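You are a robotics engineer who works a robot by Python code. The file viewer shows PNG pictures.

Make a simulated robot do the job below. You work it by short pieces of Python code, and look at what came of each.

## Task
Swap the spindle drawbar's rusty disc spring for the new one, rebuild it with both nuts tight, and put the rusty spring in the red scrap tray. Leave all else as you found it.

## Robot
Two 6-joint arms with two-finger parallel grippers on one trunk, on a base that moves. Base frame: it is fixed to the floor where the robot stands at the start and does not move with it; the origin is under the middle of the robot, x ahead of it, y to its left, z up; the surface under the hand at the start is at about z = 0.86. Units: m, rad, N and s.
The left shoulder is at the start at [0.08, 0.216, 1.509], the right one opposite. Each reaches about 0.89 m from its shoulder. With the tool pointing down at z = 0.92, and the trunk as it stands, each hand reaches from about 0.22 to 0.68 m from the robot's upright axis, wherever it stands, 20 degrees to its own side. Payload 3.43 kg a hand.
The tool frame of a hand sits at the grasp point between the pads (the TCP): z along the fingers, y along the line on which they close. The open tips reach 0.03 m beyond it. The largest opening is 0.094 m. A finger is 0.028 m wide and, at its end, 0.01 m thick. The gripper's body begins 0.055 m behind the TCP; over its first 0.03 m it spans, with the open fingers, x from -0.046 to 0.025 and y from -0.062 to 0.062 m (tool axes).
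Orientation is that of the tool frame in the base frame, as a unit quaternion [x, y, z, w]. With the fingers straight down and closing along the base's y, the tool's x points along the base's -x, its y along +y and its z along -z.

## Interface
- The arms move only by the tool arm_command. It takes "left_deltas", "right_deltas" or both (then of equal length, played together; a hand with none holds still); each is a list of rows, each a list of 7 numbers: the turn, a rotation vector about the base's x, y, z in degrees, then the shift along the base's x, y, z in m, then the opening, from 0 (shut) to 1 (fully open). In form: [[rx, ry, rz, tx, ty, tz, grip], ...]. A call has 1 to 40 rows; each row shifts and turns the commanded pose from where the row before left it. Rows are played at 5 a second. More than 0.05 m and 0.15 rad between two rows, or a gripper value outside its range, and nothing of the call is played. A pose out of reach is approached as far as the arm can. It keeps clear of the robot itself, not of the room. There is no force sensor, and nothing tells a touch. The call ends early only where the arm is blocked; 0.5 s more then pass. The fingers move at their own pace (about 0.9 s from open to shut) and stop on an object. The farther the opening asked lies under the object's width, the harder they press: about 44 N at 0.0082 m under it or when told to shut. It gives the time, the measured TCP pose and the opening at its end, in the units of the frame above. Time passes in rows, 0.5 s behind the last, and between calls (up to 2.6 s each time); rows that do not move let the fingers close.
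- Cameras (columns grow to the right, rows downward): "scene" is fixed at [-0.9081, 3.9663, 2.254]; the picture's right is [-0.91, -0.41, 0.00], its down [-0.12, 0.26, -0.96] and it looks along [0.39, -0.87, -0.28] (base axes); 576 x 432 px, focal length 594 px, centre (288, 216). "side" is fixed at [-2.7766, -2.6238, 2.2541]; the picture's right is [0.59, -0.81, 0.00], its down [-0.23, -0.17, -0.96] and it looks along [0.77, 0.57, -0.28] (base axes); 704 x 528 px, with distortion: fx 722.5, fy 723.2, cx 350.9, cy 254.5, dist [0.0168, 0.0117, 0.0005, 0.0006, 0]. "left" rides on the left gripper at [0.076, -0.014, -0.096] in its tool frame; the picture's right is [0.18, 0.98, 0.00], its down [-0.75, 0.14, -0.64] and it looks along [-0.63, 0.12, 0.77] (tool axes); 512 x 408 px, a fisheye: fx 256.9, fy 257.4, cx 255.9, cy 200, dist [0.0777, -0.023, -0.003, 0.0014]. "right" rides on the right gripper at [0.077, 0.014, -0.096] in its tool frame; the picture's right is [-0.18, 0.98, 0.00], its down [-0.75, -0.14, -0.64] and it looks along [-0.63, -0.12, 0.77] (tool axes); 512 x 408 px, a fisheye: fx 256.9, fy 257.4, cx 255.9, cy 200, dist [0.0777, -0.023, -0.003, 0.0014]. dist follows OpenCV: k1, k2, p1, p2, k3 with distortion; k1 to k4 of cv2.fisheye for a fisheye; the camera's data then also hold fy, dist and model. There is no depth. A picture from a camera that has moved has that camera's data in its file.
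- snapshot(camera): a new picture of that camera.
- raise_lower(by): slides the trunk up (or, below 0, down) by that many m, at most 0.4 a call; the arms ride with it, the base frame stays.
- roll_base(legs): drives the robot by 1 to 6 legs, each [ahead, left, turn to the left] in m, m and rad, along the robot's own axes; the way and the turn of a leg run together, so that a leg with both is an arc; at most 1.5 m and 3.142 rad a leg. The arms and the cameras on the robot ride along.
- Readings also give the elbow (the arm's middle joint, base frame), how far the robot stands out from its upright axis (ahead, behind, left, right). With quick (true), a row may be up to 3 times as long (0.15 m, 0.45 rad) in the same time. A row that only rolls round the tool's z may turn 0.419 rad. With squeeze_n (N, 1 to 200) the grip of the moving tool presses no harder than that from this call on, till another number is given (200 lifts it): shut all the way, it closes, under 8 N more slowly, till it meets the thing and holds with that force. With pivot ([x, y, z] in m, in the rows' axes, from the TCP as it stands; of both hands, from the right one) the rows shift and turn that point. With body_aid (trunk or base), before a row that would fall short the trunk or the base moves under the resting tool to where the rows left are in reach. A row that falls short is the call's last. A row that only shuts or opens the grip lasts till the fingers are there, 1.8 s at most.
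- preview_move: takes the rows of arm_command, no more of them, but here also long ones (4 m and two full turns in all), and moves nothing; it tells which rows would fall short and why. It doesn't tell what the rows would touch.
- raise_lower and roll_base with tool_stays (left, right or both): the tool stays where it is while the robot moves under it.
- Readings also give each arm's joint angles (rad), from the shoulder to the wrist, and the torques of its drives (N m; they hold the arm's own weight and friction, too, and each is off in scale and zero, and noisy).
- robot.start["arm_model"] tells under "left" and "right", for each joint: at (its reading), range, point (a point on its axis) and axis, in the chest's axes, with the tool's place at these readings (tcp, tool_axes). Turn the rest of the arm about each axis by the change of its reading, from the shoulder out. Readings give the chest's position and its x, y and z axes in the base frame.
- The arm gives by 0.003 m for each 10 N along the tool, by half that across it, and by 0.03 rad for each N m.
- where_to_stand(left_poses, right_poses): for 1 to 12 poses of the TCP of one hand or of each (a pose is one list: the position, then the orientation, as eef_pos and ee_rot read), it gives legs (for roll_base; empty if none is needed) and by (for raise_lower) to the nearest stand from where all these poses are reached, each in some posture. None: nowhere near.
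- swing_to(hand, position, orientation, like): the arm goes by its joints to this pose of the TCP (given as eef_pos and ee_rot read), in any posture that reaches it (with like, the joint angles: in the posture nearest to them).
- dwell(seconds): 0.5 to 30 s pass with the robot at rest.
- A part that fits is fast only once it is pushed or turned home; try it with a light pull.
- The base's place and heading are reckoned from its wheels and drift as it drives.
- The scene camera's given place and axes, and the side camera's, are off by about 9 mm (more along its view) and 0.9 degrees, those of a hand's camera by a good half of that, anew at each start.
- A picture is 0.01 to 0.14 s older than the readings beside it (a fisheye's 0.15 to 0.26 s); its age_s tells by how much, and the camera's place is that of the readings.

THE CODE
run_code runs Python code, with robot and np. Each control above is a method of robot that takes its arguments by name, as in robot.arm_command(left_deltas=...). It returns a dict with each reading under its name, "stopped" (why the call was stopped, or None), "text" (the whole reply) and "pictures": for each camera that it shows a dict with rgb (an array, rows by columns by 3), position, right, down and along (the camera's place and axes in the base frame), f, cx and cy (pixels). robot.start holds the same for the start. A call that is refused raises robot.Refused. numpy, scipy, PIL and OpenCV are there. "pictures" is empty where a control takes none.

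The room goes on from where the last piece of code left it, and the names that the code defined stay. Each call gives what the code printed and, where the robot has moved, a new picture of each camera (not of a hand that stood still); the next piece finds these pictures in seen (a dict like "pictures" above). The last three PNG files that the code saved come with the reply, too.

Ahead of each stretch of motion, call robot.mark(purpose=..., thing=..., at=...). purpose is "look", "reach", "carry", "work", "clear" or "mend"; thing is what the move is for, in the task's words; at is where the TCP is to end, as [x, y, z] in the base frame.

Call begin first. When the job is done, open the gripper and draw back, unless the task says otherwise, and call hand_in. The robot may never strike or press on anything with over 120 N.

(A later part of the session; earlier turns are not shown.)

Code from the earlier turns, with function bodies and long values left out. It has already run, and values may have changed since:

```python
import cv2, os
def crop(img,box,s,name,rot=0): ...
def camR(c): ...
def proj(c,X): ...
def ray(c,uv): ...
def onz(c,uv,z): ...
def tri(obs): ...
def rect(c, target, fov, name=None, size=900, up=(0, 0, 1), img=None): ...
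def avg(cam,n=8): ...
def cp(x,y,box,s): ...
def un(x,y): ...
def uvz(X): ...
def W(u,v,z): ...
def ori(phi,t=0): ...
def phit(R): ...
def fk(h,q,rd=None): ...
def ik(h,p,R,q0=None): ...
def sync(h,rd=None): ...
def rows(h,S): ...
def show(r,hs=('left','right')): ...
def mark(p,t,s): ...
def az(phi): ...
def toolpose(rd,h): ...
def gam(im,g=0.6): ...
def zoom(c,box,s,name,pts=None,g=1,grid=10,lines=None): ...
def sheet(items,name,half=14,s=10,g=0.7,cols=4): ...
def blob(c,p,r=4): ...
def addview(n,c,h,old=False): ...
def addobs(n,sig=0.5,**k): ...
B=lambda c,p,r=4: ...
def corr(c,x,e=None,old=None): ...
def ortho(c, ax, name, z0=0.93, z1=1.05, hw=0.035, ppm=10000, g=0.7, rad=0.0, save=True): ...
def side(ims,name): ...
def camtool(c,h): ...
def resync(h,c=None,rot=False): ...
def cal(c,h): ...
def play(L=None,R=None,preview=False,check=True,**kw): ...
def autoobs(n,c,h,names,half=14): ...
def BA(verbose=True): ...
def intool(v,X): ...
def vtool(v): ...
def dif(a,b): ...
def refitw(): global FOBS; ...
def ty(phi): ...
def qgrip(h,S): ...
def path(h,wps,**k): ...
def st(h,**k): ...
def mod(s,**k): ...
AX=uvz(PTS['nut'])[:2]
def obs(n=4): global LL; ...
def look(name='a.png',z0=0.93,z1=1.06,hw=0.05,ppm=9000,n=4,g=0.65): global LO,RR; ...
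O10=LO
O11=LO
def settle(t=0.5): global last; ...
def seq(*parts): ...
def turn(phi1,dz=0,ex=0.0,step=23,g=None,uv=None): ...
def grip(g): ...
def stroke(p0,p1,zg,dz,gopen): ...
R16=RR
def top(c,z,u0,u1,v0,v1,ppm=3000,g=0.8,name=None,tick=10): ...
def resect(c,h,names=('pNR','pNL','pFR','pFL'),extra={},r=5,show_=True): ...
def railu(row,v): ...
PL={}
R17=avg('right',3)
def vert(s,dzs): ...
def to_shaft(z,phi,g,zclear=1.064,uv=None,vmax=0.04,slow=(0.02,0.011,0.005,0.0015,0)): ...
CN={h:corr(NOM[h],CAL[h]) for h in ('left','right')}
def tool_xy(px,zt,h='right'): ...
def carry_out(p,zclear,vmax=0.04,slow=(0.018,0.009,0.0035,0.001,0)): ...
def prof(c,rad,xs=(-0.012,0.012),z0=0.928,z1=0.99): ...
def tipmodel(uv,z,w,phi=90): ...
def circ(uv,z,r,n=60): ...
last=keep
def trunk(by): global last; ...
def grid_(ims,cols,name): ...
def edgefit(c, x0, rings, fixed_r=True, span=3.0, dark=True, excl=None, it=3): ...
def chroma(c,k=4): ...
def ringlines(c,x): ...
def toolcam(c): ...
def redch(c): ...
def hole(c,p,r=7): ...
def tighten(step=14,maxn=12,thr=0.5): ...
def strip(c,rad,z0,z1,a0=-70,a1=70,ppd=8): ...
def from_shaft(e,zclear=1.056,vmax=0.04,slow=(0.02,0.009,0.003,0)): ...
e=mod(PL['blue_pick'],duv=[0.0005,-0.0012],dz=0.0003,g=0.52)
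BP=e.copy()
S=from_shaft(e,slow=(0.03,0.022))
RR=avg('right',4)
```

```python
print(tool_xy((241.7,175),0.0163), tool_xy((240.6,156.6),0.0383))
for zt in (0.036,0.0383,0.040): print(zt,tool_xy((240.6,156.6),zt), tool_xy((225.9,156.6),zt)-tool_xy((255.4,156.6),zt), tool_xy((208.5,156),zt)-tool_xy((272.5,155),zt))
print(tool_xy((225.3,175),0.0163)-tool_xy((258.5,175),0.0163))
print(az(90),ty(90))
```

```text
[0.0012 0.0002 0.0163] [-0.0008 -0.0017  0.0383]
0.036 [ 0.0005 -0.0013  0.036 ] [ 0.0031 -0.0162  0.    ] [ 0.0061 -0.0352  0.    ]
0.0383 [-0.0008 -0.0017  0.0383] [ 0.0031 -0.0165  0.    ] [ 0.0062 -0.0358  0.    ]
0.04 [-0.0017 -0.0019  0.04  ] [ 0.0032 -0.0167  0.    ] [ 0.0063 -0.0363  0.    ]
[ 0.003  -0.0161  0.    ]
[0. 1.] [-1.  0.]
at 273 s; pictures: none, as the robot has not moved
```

```python
e=mod(BP,duv=[0.0016,0.0008])
mark('reach','blue nut',e)
play(R=np.vstack([vert(e,(0.011,0.004,0)),mod(e,g=0)]))
settle()
RR=avg('right',4)
zoom(RR,(160,100,330,240),5,'b.png',g=0.7)
```

```text
right uvz [0.7223 0.2053 0.8991] err mm [-1.1  0.7 -1.3] phi,t,roll [90.1  0.1  0.2] w 0.0347 
   q [-0.424, 0.543, 0.0, 0.785, 0.003, -1.332, -1.157] tq [-0.42, 16.59, -1.5, 6.72, -0.05, 0.2, -0.22]
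t 274.5 stopped None chest [0.2236, 0.1566, 1.508]
right uvz [0.7223 0.2053 0.8991] err mm [-1.1  0.7 -1.3] phi,t,roll [90.1  0.1  0.2] w 0.0347 
   q [-0.424, 0.543, 0.0, 0.785, 0.002, -1.332, -1.157] tq [-0.38, 16.69, -1.49, 7.09, -0.03, 0.15, -0.21]
t 275.0 stopped None chest [0.2236, 0.1566, 1.508]
at 275 s; pictures: scene, right, side, b.png
```

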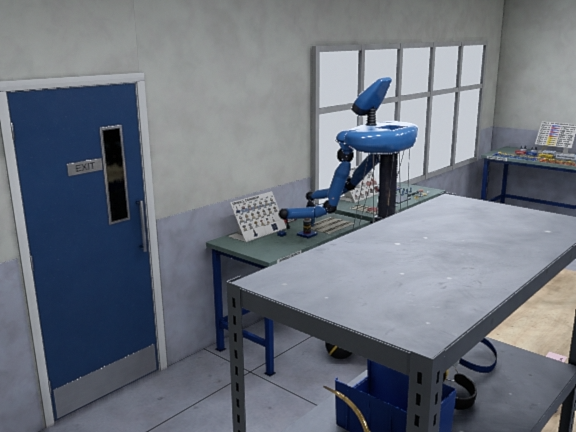

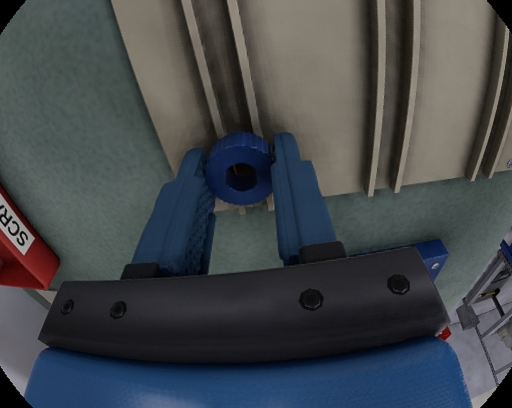

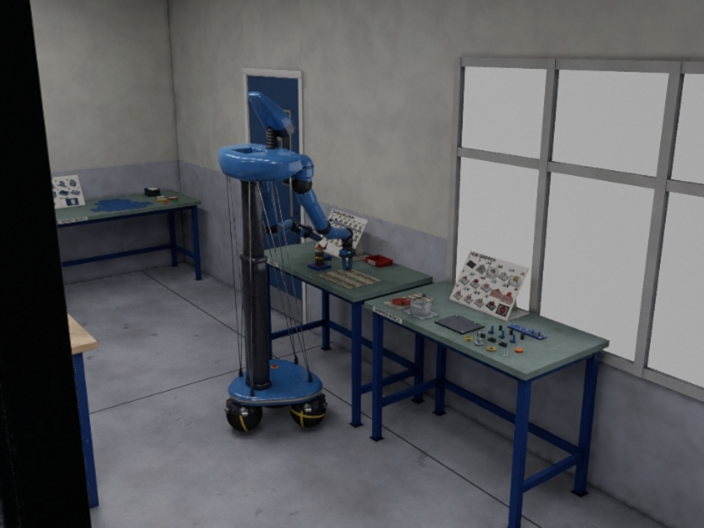

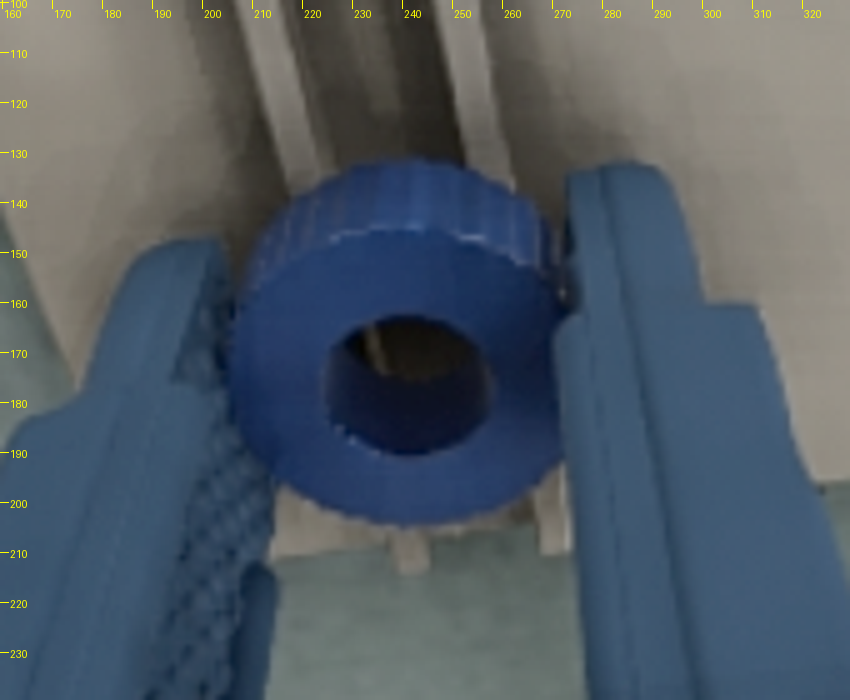

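```python
RB=RR
S=to_shaft(1.0515,212,0,slow=(0.011,0.005,0.0015,0))
print(np.round(S,4))
mark('carry','blue nut',S[-1])
play(R=S)
settle()
look('a.png',0.97,1.06,0.045,9000)
zoom(RR,(160,100,330,240),5,'b.png',g=0.6)
```

```text
[[  0.7234   0.2046   0.9205  94.5297   0.       0.    ]
 [  0.7234   0.2047   0.9357  99.2643   0.       0.    ]
 [  0.7225   0.2061   0.9493 104.3866   0.       0.    ]
 [  0.7206   0.2092   0.9637 110.0374   0.       0.    ]
 [  0.7174   0.2145   0.9788 116.3001   0.       0.    ]
 [  0.7127   0.222    0.9943 123.1919   0.       0.    ]
 [  0.7066   0.232    1.0095 130.6617   0.       0.    ]
 [  0.6992   0.2441   1.0236 138.596    0.       0.    ]
 [  0.6908   0.2577   1.036  146.8307   0.       0.    ]
 [  0.6821   0.2719   1.0459 155.1693   0.       0.    ]
 [  0.6736   0.2857   1.0529 163.404    0.       0.    ]
 [  0.6658   0.2984   1.0568 171.3383   0.       0.    ]
 [  0.6571   0.3126   1.0595 178.8081   0.       0.    ]
 [  0.6481   0.3271   1.0616 185.6999   0.       0.    ]
 [  0.6402   0.3401   1.063  191.9626   0.       0.    ]
 [  0.6338   0.3504   1.0638 197.6134   0.       0.    ]
 [  0.6292   0.3579   1.064  202.7357   0.       0.    ]
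 [  0.6259   0.3633   1.0611 207.4703   0.       0.    ]
 [  0.6233   0.3675   1.0565 212.       0.       0.    ]
 [  0.6233   0.3675   1.053  212.       0.       0.    ]
 [  0.6233   0.3675   1.0515 212.       0.       0.    ]]
right uvz [0.6218 0.3691 1.0492] err mm [-1.5  1.6 -2.3] phi,t,roll [-147.6    0.     0.1] w 0.0347 
   q [-0.796, 0.513, 0.0, 1.316, -0.002, -1.829, -2.92] tq [-0.03, 17.73, -1.4, 7.76, -0.07, -0.03, -0.22]
t 279.6 stopped None chest [0.224, 0.1565, 1.508]
right uvz [0.6218 0.369  1.0493] err mm [-1.5  1.5 -2.2] phi,t,roll [-147.7    0.     0.1] w 0.0347 
   q [-0.794, 0.513, 0.0, 1.316, -0.002, -1.829, -2.92] tq [-0.38, 17.49, -1.59, 8.01, -0.05, 0.07, -0.21]
t 280.1 stopped None chest [0.2238, 0.1566, 1.508]
at 280 s; pictures: scene, right, side, a.png, b.png
```

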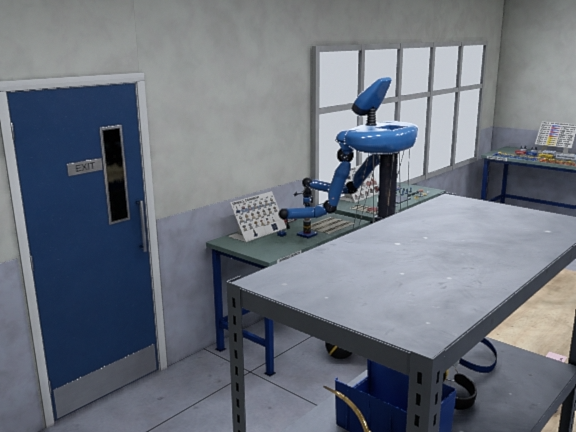

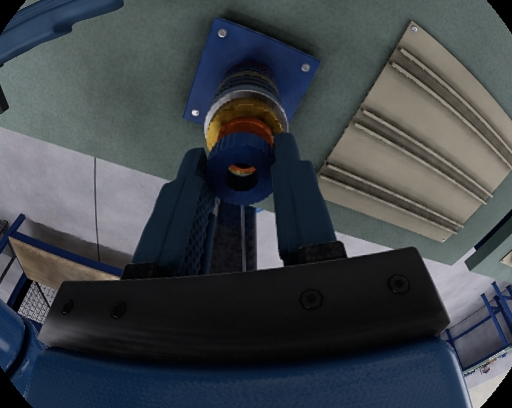

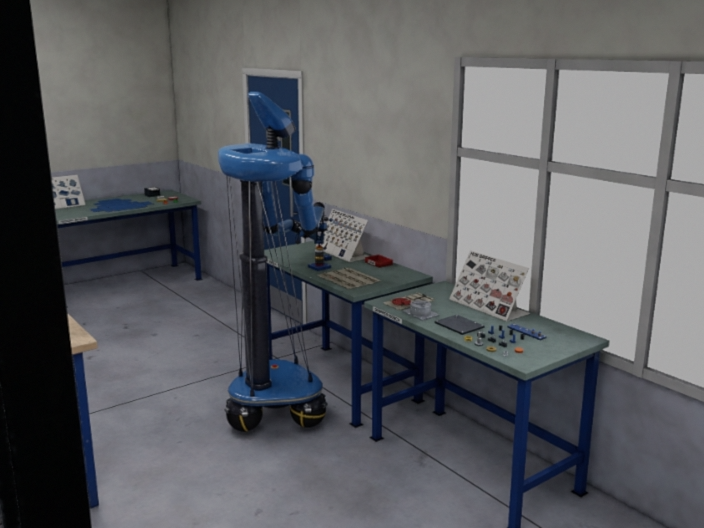

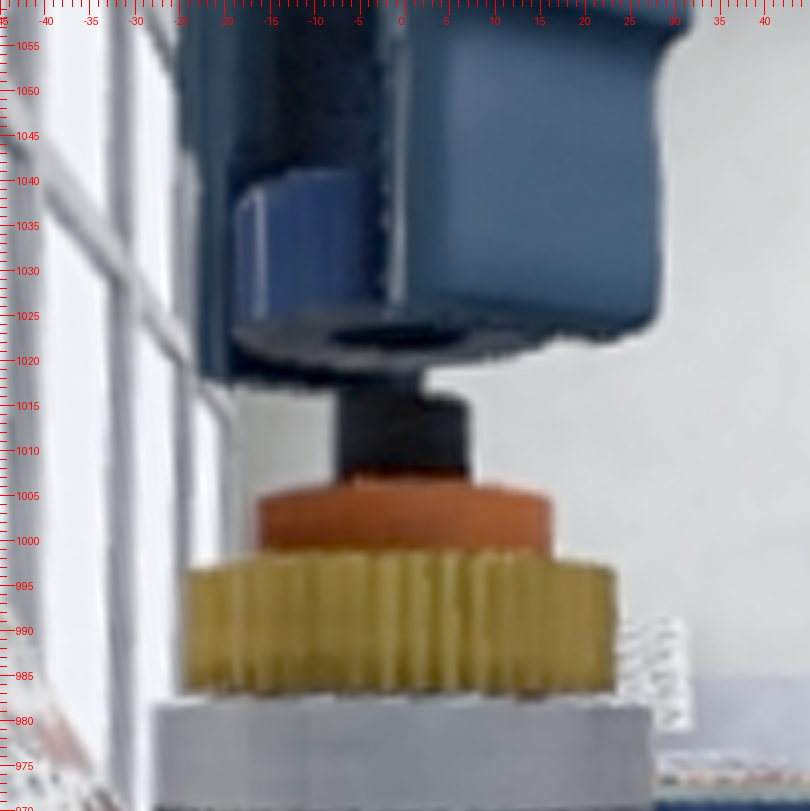

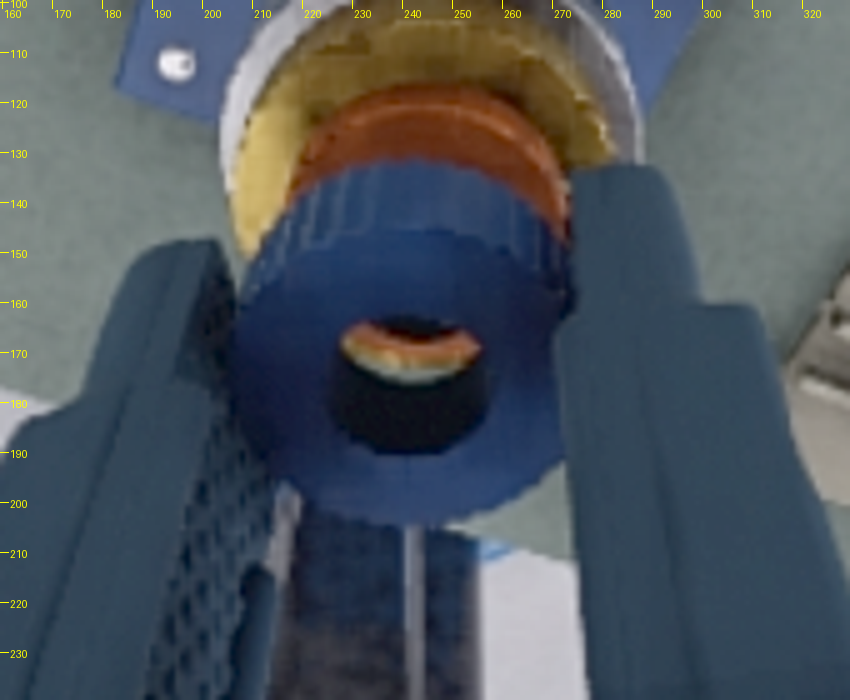

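```python
RB2=RR;OB2=LO
zs=1.0515-1.0055
a=tool_xy((244.5,119.6),zs);b=tool_xy((241.5,170.3),zs);print('spacer',a,b,(a+b)/2,np.linalg.norm(a-b))
a=tool_xy((241.5,145.2),0.0153);b=tool_xy((241.3,204.5),0.0153);print('nut',a,b,(a+b)/2,np.linalg.norm(a-b))
print('bore',tool_xy((241.3,176.4),0.0153))
print(az(212),ty(212))
# top-down rectified views at the spacer top and nut top
def rect(c,zt,hw=0.03,ppm=12000,g=0.6):
    n=int(2*hw*ppm);xs=(np.arange(n)+.5)/ppm-hw
    Y,X=np.meshgrid(xs,-xs);P=np.stack([X,Y,np.full_like(X,zt)],-1).reshape(-1,3)
    px=np.array(proj(CN['right'],P)).reshape(n,n,2).astype(np.float32)
    im=cv2.remap(c['rgb'].astype(np.float32),px[...,0],px[...,1],cv2.INTER_CUBIC)
    im=(np.clip(im/255,0,1)**g*255).astype(np.uint8).copy()
    return im
import cv2
from PIL import Image
ims=[]
for zt,rs in ((zs,(0.0163,)),(0.0153,(0.0082,0.0178))):
    im=rect(RR,zt)
    for r in rs: cv2.circle(im,(360,360),int(r*12000),(255,255,0),1)
    cv2.drawMarker(im,(360,360),(255,255,0))
    ims.append(im)
Image.fromarray(np.hstack(ims)).save('c.png')
```

```text
spacer [0.0177 0.0041 0.046 ] [-0.0148 -0.0044  0.046 ] [ 0.0015 -0.0001  0.046 ] 0.033587946153993894
nut [0.0178 0.0037 0.0153] [-0.0166 -0.0038  0.0153] [ 0.0006 -0.0001  0.0153] 0.03516313397155008
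bore [0.0011 0.     0.0153]
[-0.848  -0.5299] [ 0.5299 -0.848 ]
at 280 s; pictures: c.png
```

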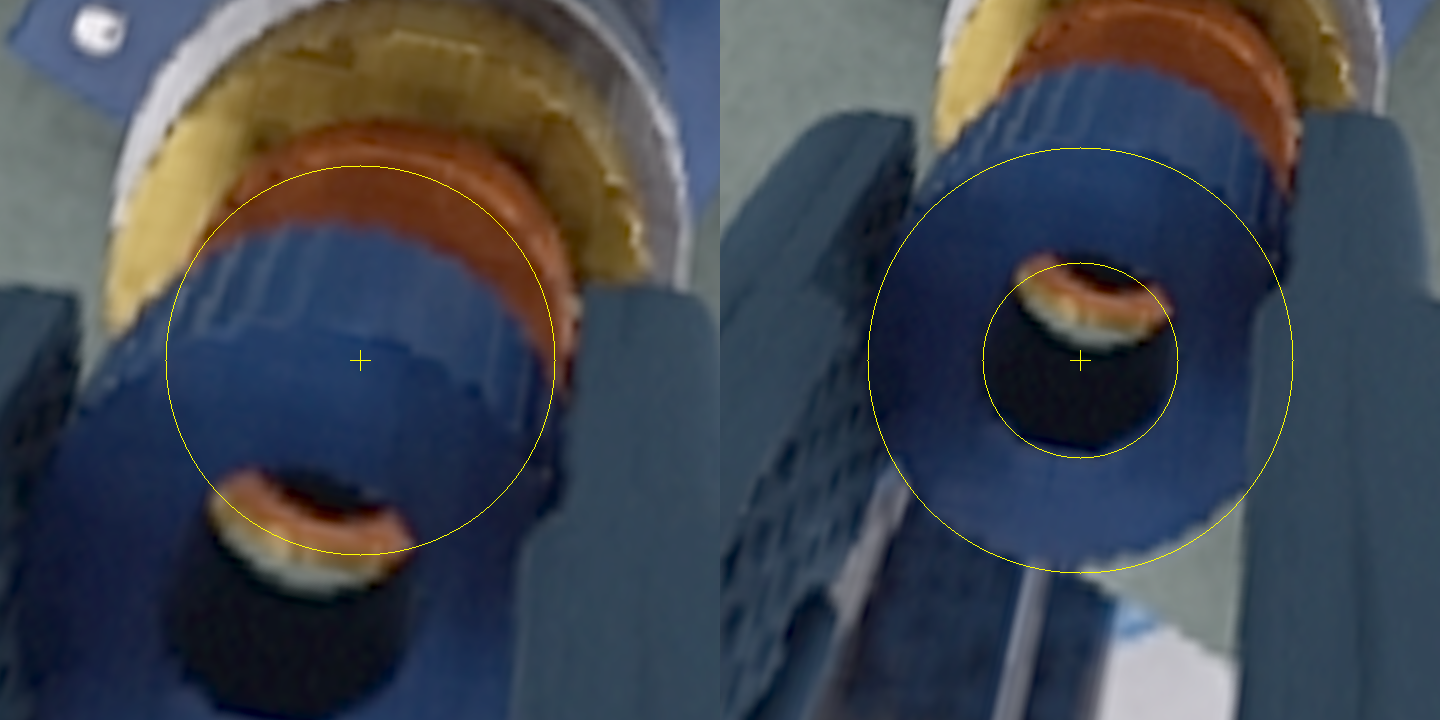

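```python
for n in ['R15','R16','R17','RB2','O15','O16','O17']:
    if n in globals():
        c=globals()[n];print(n,np.round(uvz(np.array(c['position'])),4))
ims=[]
for c in (R16,R17,RB2):
    dz=uvz(np.array(c['position']))[2]-uvz(np.array(RB2['position']))[2]
    im=rect(c,zs+dz,hw=0.025,ppm=10000,g=0.5)
    cv2.circle(im,(250,250),163,(255,255,0),1);cv2.drawMarker(im,(250,250),(255,255,0));ims.append(im)
Image.fromarray(np.hstack(ims)).save('c.png')
ortho(OB2,AX,'a.png',1.0,1.045,0.025,18000,0.4)
```

```text
R15 [0.6945 0.3958 1.1352]
R16 [0.6948 0.3952 1.1406]
R17 [0.7075 0.1264 0.9977]
RB2 [0.6933 0.3965 1.1467]
O17 [0.6192 0.582  0.9799]
at 280 s; pictures: c.png, a.png
```

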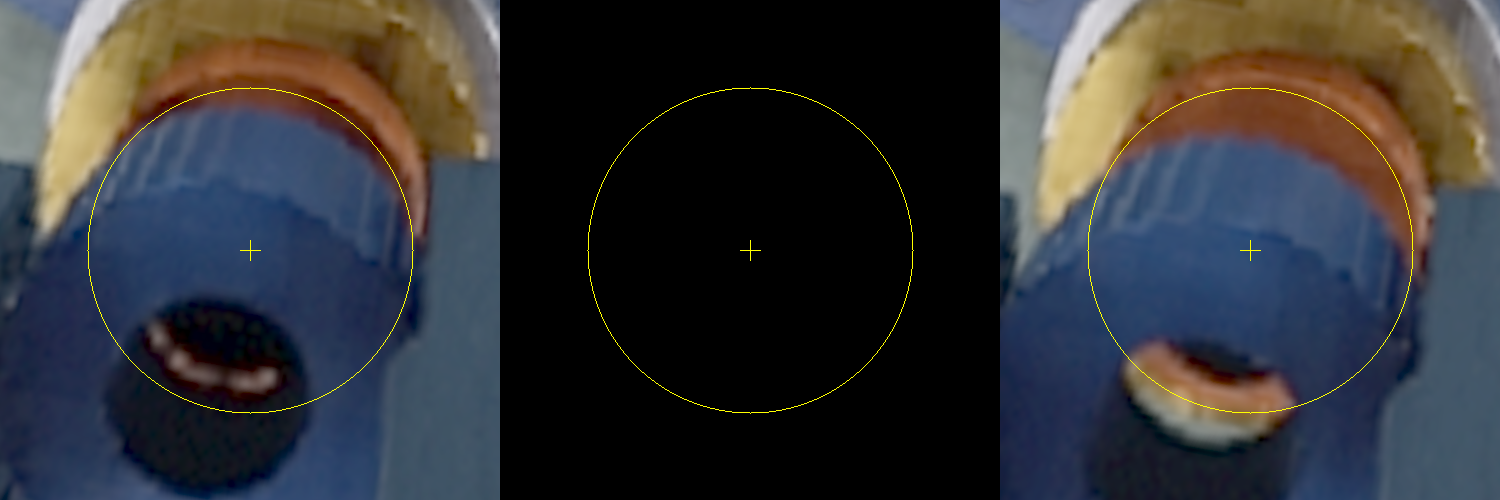

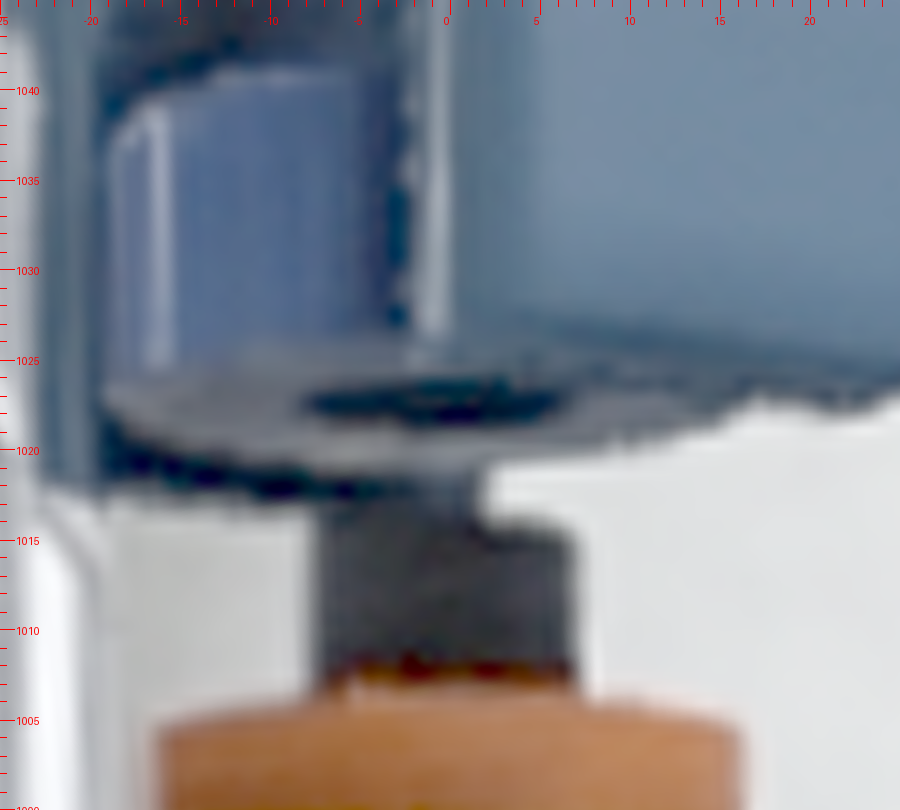

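```python
e=st('right',duv=[-0.0004,-0.0006],z=1.0405)
mark('carry','blue nut',e)
play(R=np.array([mod(e,z=z) for z in (1.049,1.0468,1.045,1.0432,1.0417,1.0405)]))
settle()
look('a.png',0.98,1.05,0.035,12000,g=0.5)
zoom(RR,(160,100,330,240),5,'b.png',g=0.6)
```

```text
right uvz [0.6206 0.3692 1.0392] err mm [-2.3  2.3 -1.3] phi,t,roll [-147.7    0.     0.1] w 0.0347 
   q [-0.794, 0.506, 0.0, 1.292, -0.002, -1.798, -2.922] tq [-0.17, 16.93, -1.38, 8.2, -0.14, 0.17, -0.17]
t 281.4 stopped None chest [0.2237, 0.1568, 1.508]
right uvz [0.6204 0.3676 1.0387] err mm [-2.5  0.7 -1.8] phi,t,roll [-147.6    0.1    0.1] w 0.0347 
   q [-0.794, 0.506, 0.0, 1.29, -0.002, -1.798, -2.922] tq [0.49, 18.83, -1.53, 8.93, -0.45, 0.21, -0.17]
t 281.9 stopped None chest [0.2237, 0.157, 1.508]
at 282 s; pictures: scene, right, side, a.png, b.png
```

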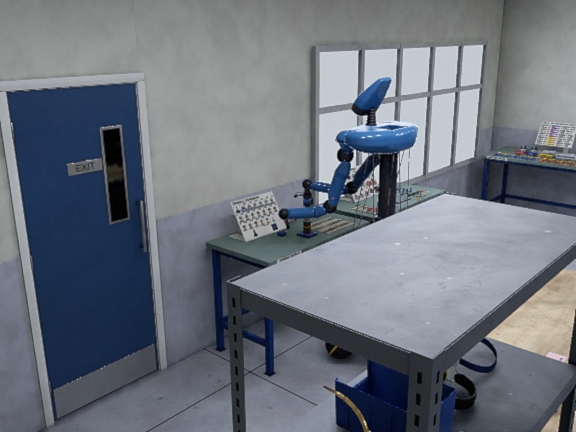

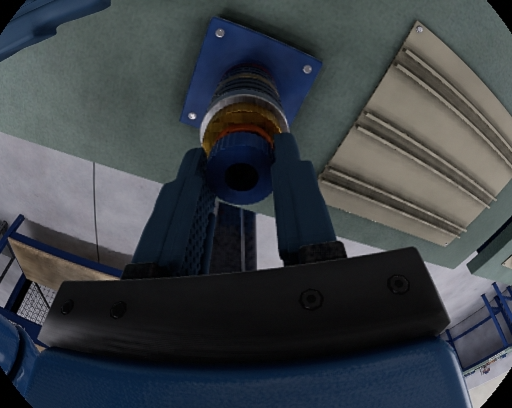

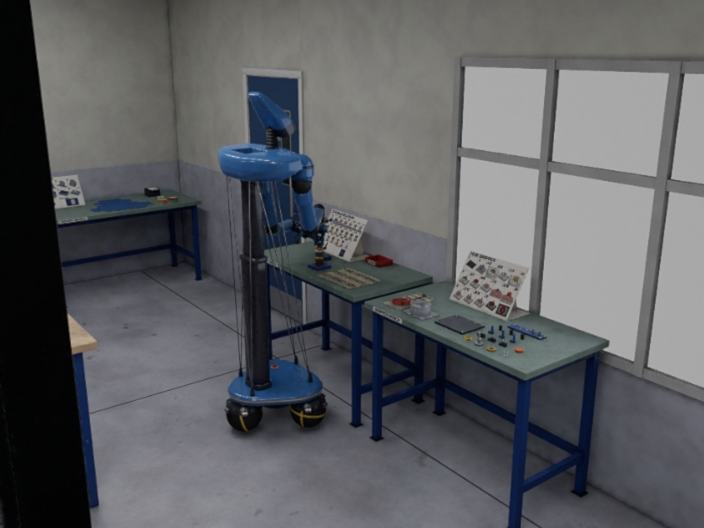

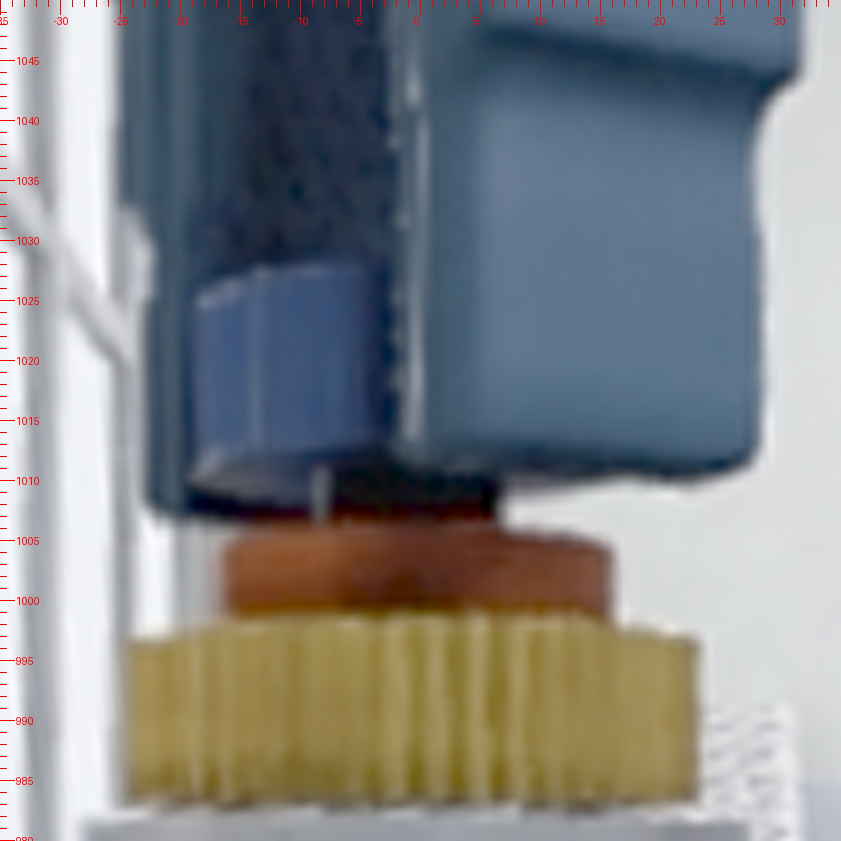

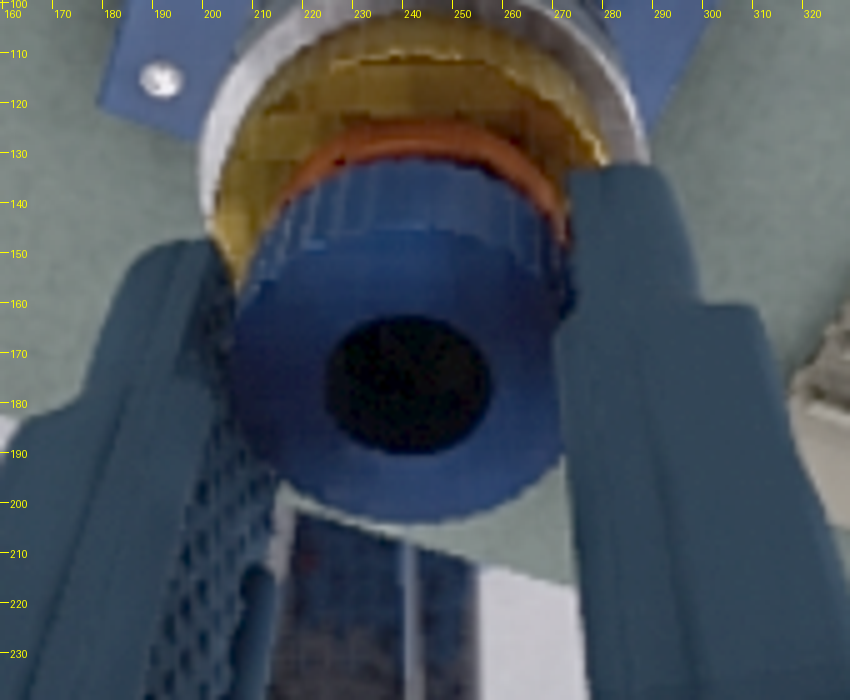

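```python
S=turn(-122,-0.0020)
mark('work','blue nut',S[-1])
play(R=S)
settle()
look('a.png',0.98,1.05,0.035,12000,g=0.5)
```

```text
right uvz [0.6205 0.3678 1.0375] err mm [-2.8  0.3 -1. ] phi,t,roll [-121.9    0.1    0.1] w 0.0347 
   q [-0.794, 0.51, 0.0, 1.281, -0.005, -1.792, 2.913] tq [-0.31, 18.93, -1.54, 9.31, 0.16, 0.64, -0.13]
t 285.5 stopped None chest [0.2229, 0.1555, 1.5081]
right uvz [0.6205 0.3678 1.0375] err mm [-2.8  0.3 -1. ] phi,t,roll [-122.1    0.1    0.1] w 0.0347 
   q [-0.794, 0.508, 0.0, 1.281, -0.005, -1.792, 2.913] tq [-0.26, 19.6, -1.46, 8.81, -0.05, 0.64, -0.16]
t 286.0 stopped None chest [0.223, 0.1555, 1.5081]
at 286 s; pictures: scene, right, side, a.png
```

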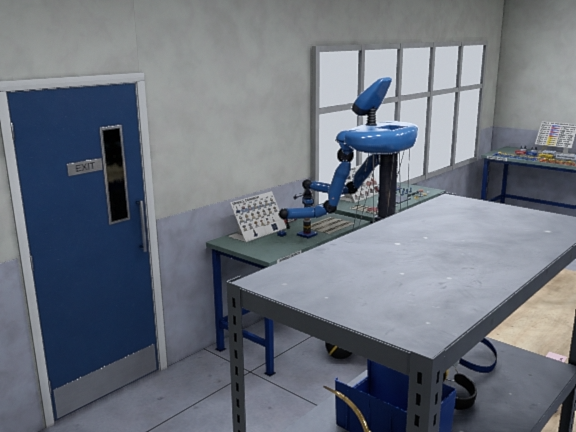

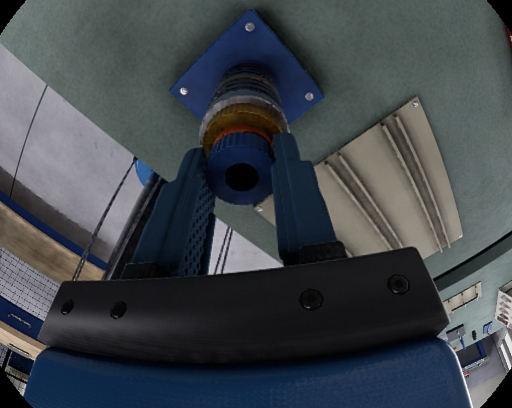

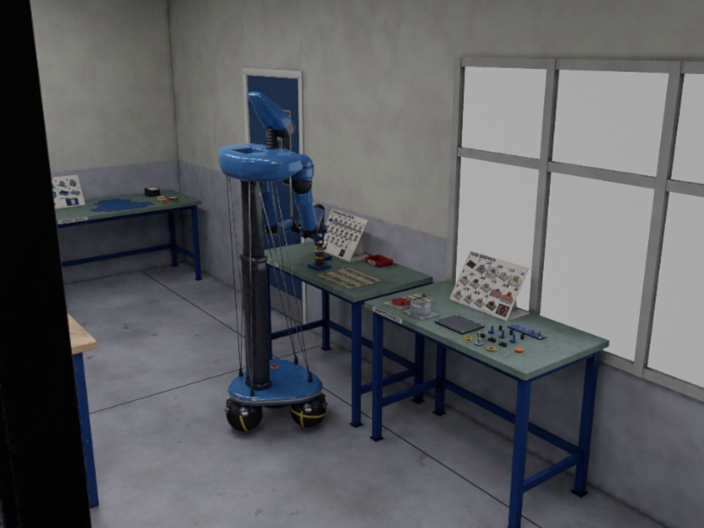

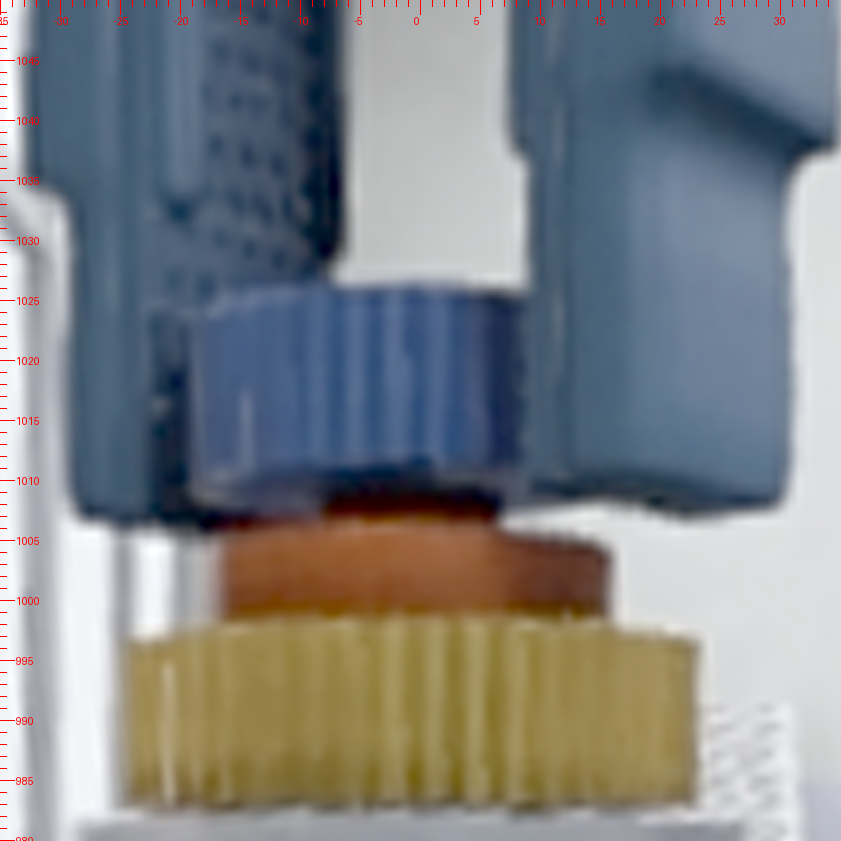

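```python
AC=np.array([0.6229,0.3672])
mark('work','blue nut',st('right',z=1.0357))
play(R=stroke(212,-122,1.0385,-0.0015,0.5))
if abs(last['right_joint torques'][6]+0.2)<0.3:
    play(R=stroke(212,-122,1.0371,-0.0015,0.5))
settle()
look('a.png',0.98,1.05,0.035,12000,g=0.5)
```

```text
right uvz [0.6213 0.3683 1.0377] err mm [-1.6  1.1  0.7] phi,t,roll [-121.6    0.     0.1] w 0.0348 
   q [-0.794, 0.506, 0.0, 1.283, -0.003, -1.789, 2.908] tq [-0.47, 16.2, -1.48, 8.05, -0.09, -0.32, -0.2]
t 294.4 stopped None chest [0.2238, 0.1569, 1.5084]
right uvz [0.6218 0.3676 1.0342] err mm [-1.1  0.4 -1.4] phi,t,roll [-121.9    0.4    0.1] w 0.0348 
   q [-0.794, 0.511, 0.0, 1.269, -0.003, -1.785, 2.913] tq [-0.42, 19.23, -1.49, 9.41, -0.32, 0.11, -0.24]
t 303.1 stopped None chest [0.2234, 0.1559, 1.508]
right uvz [0.6218 0.3676 1.0342] err mm [-1.1  0.4 -1.4] phi,t,roll [-121.9    0.4    0.1] w 0.0348 
   q [-0.794, 0.511, 0.0, 1.269, -0.003, -1.785, 2.913] tq [-0.1, 19.53, -1.44, 10.0, -0.26, 0.38, -0.2]
t 303.6 stopped None chest [0.2234, 0.1559, 1.508]
at 304 s; pictures: scene, right, side, a.png
```

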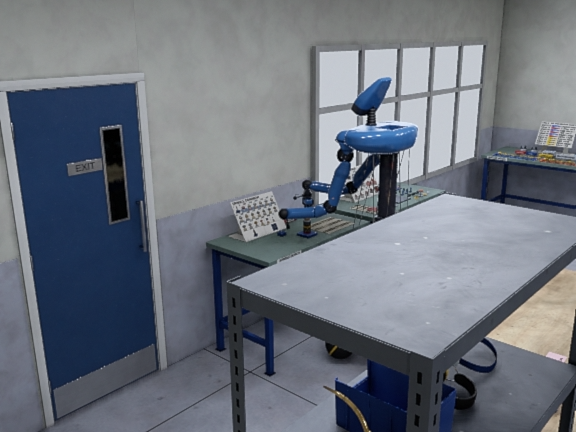

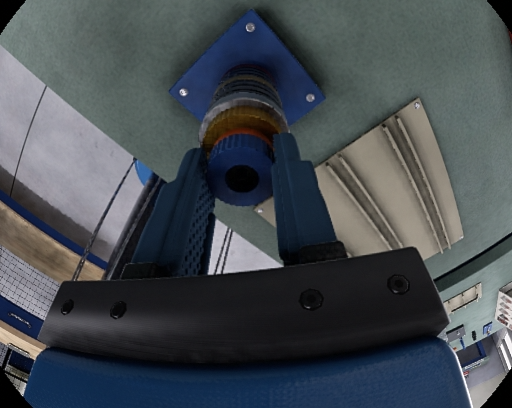

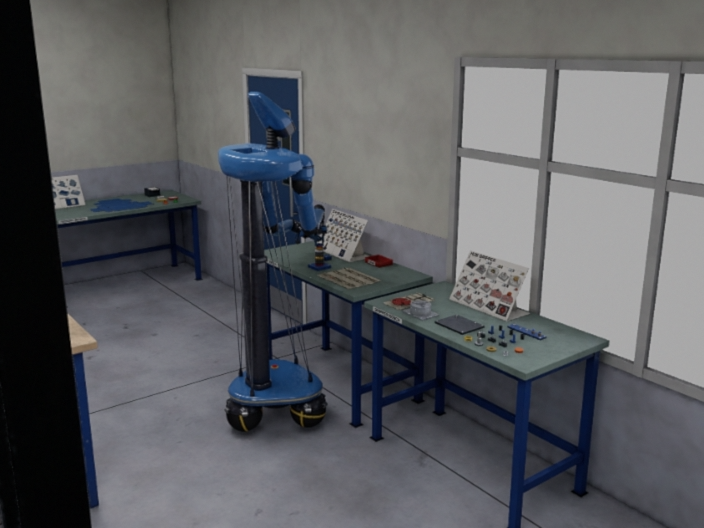

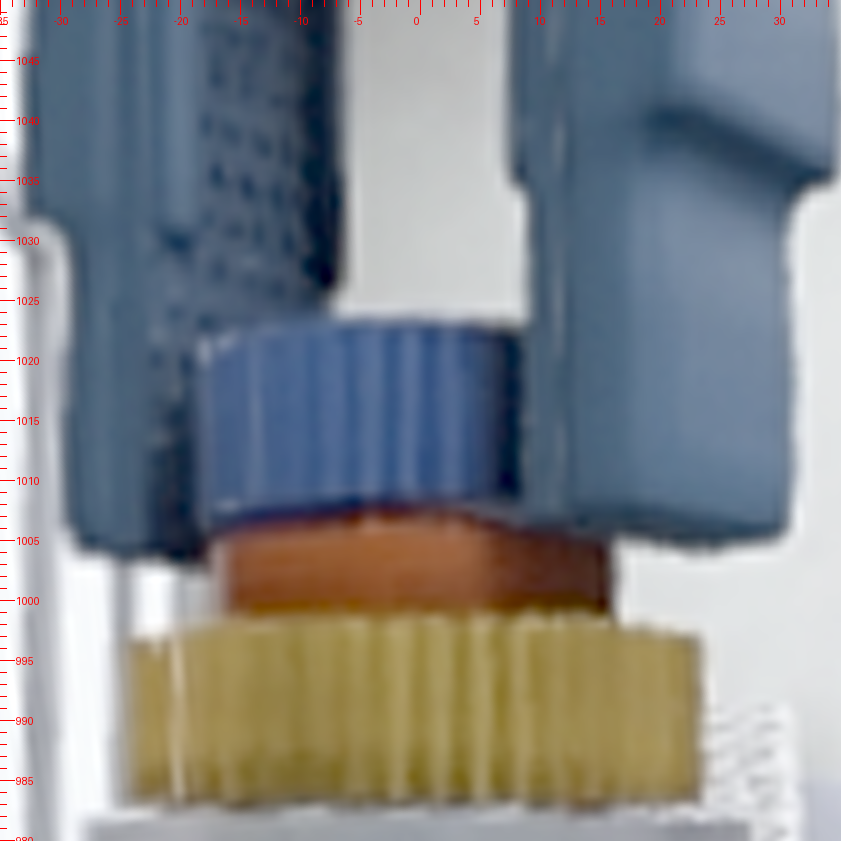

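```python
mark('work','blue nut',st('right',z=1.0345))
play(R=stroke(212,75,1.0355,-0.0007,0.5))
print(last['right_joint torques'][6])
settle()
look('a.png',0.98,1.05,0.035,12000,g=0.5)
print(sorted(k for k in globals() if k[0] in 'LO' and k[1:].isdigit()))
```

```text
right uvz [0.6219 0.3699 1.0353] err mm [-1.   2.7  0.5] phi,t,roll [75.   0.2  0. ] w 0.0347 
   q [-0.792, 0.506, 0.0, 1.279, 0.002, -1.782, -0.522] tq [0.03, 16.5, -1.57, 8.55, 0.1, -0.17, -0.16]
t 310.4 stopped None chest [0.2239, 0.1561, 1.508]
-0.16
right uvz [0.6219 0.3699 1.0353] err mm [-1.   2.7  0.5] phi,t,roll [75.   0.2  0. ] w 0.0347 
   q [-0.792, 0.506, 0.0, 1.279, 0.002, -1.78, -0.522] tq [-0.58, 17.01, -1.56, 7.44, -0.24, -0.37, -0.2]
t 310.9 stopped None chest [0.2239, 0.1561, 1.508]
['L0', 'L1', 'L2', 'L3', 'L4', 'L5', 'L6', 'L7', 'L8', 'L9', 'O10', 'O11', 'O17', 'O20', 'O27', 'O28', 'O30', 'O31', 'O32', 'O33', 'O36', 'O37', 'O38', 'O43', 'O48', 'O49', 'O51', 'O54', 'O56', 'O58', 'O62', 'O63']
at 311 s; pictures: scene, right, side, a.png
```

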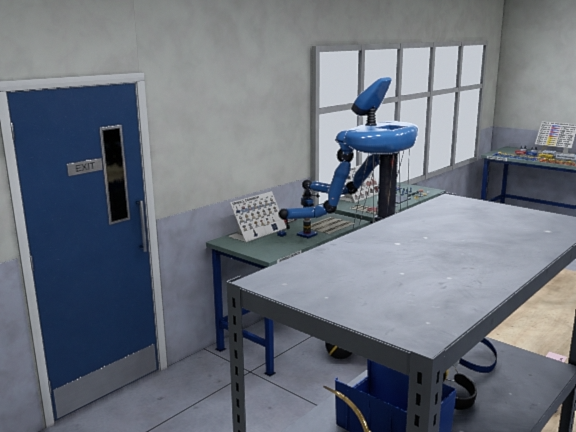

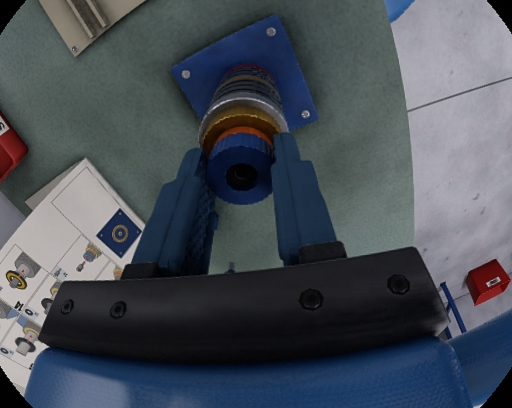

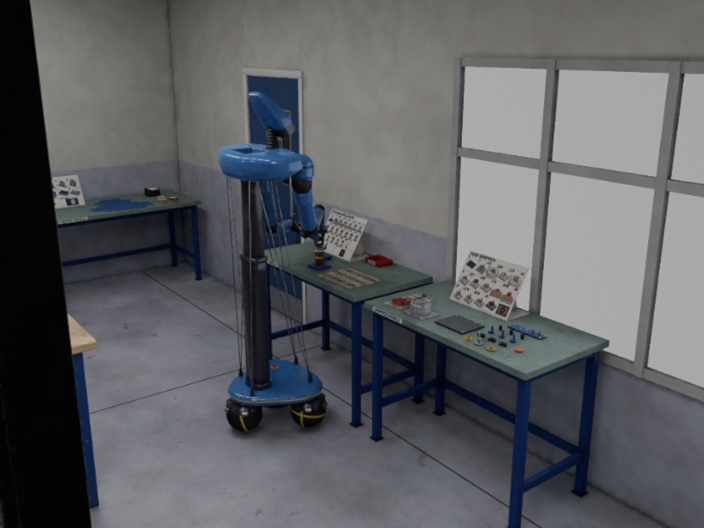

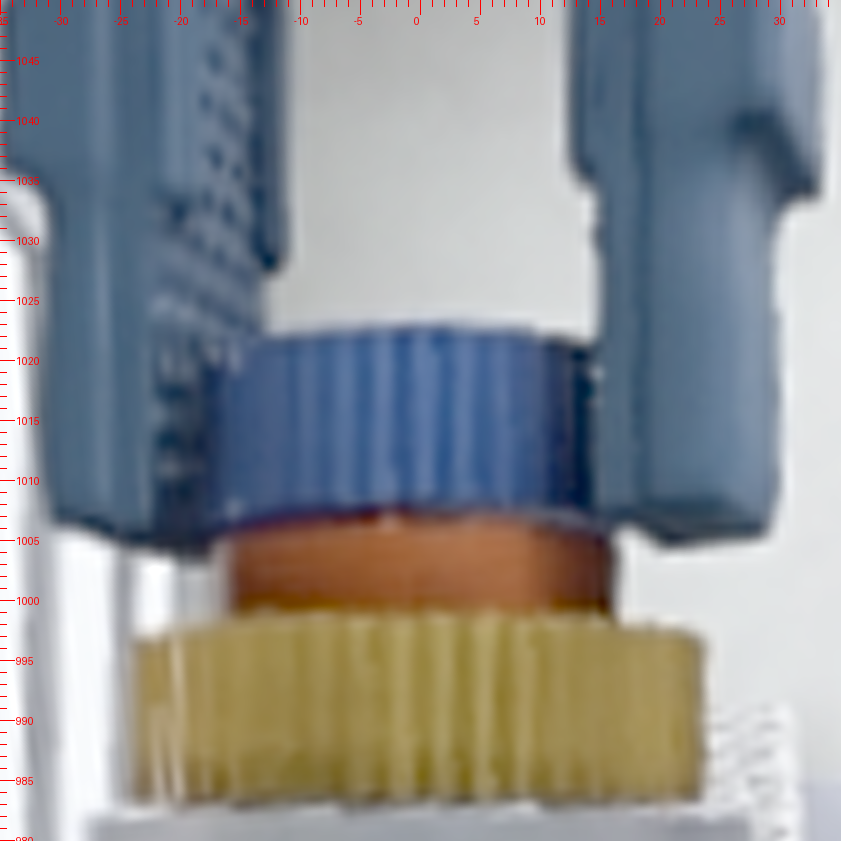

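```python
O70=LO
ortho(O10,AX,'b.png',0.98,1.05,0.035,12000,0.5)
ortho(O11,AX,'c.png',0.98,1.05,0.035,12000,0.5)
```

```text
at 311 s; pictures: b.png, c.png
```

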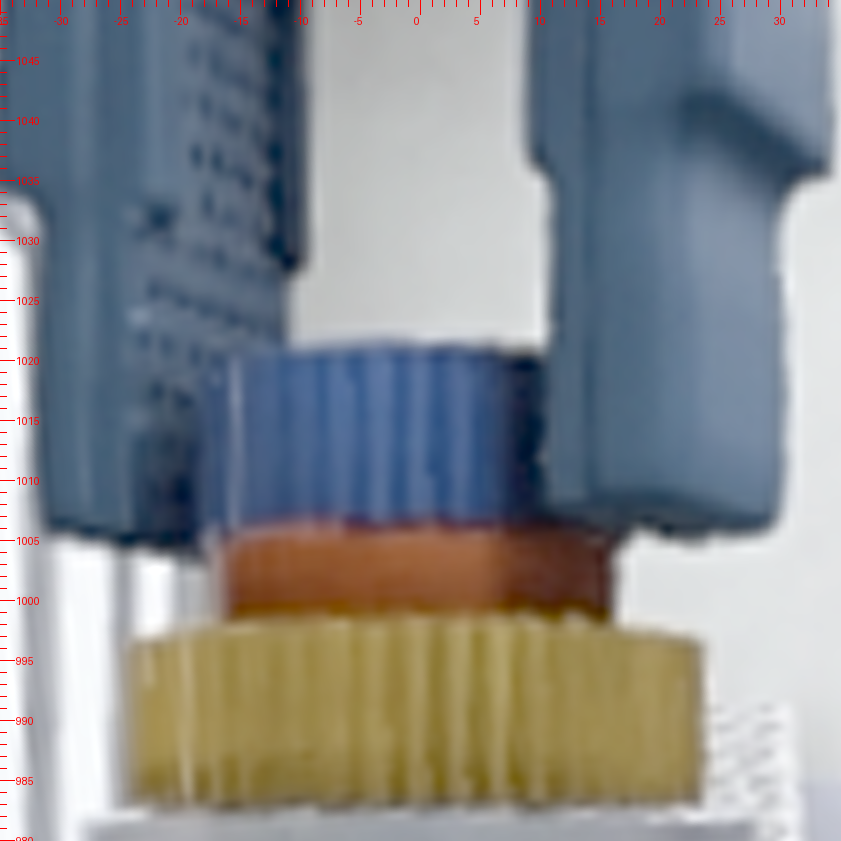

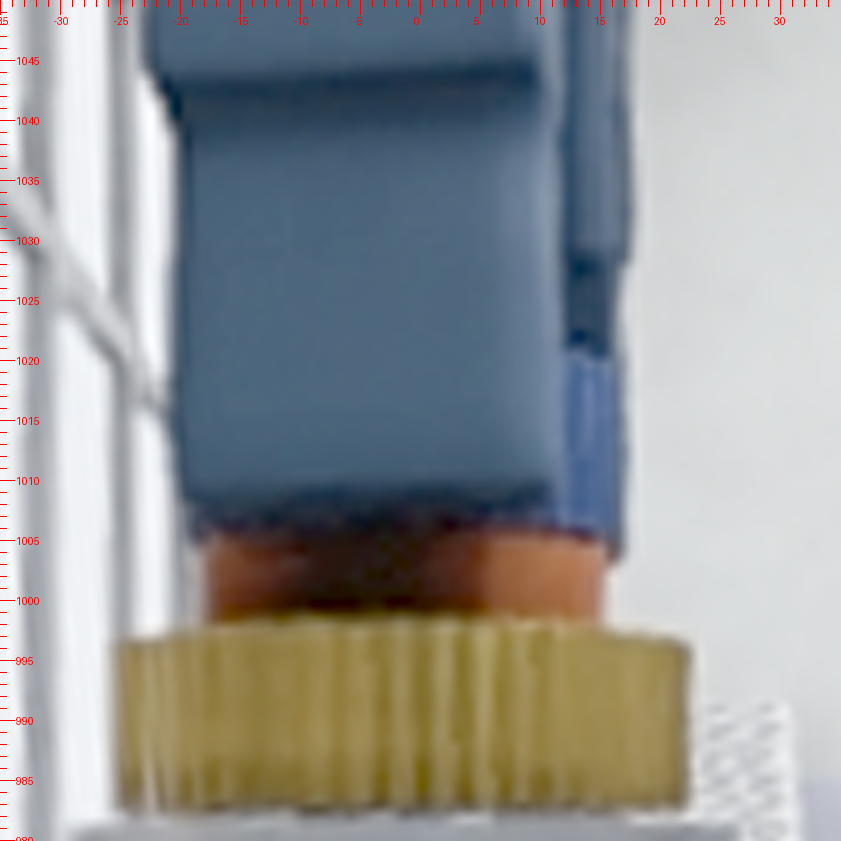

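```python
S=turn(-122,-0.0008,step=19)
mark('work','blue nut',S[-1])
play(R=S)
settle()
look('a.png',0.98,1.05,0.035,12000,g=0.5);O71=LO
```

```text
right uvz [0.6215 0.3684 1.0342] err mm [-1.4  1.2  0.2] phi,t,roll [-121.7    0.3    0. ] w 0.0347 
   q [-0.792, 0.511, 0.0, 1.269, -0.002, -1.785, 2.909] tq [-0.2, 18.28, -1.58, 7.83, -0.25, 0.16, -0.17]
t 313.7 stopped None chest [0.2234, 0.1559, 1.508]
right uvz [0.6215 0.3684 1.0342] err mm [-1.4  1.2  0.2] phi,t,roll [-121.7    0.3    0. ] w 0.0347 
   q [-0.792, 0.511, 0.0, 1.267, -0.002, -1.784, 2.909] tq [-0.2, 18.06, -1.5, 8.8, -0.43, 0.36, -0.22]
t 314.2 stopped None chest [0.2232, 0.1559, 1.508]
at 314 s; pictures: scene, right, side, a.png
```

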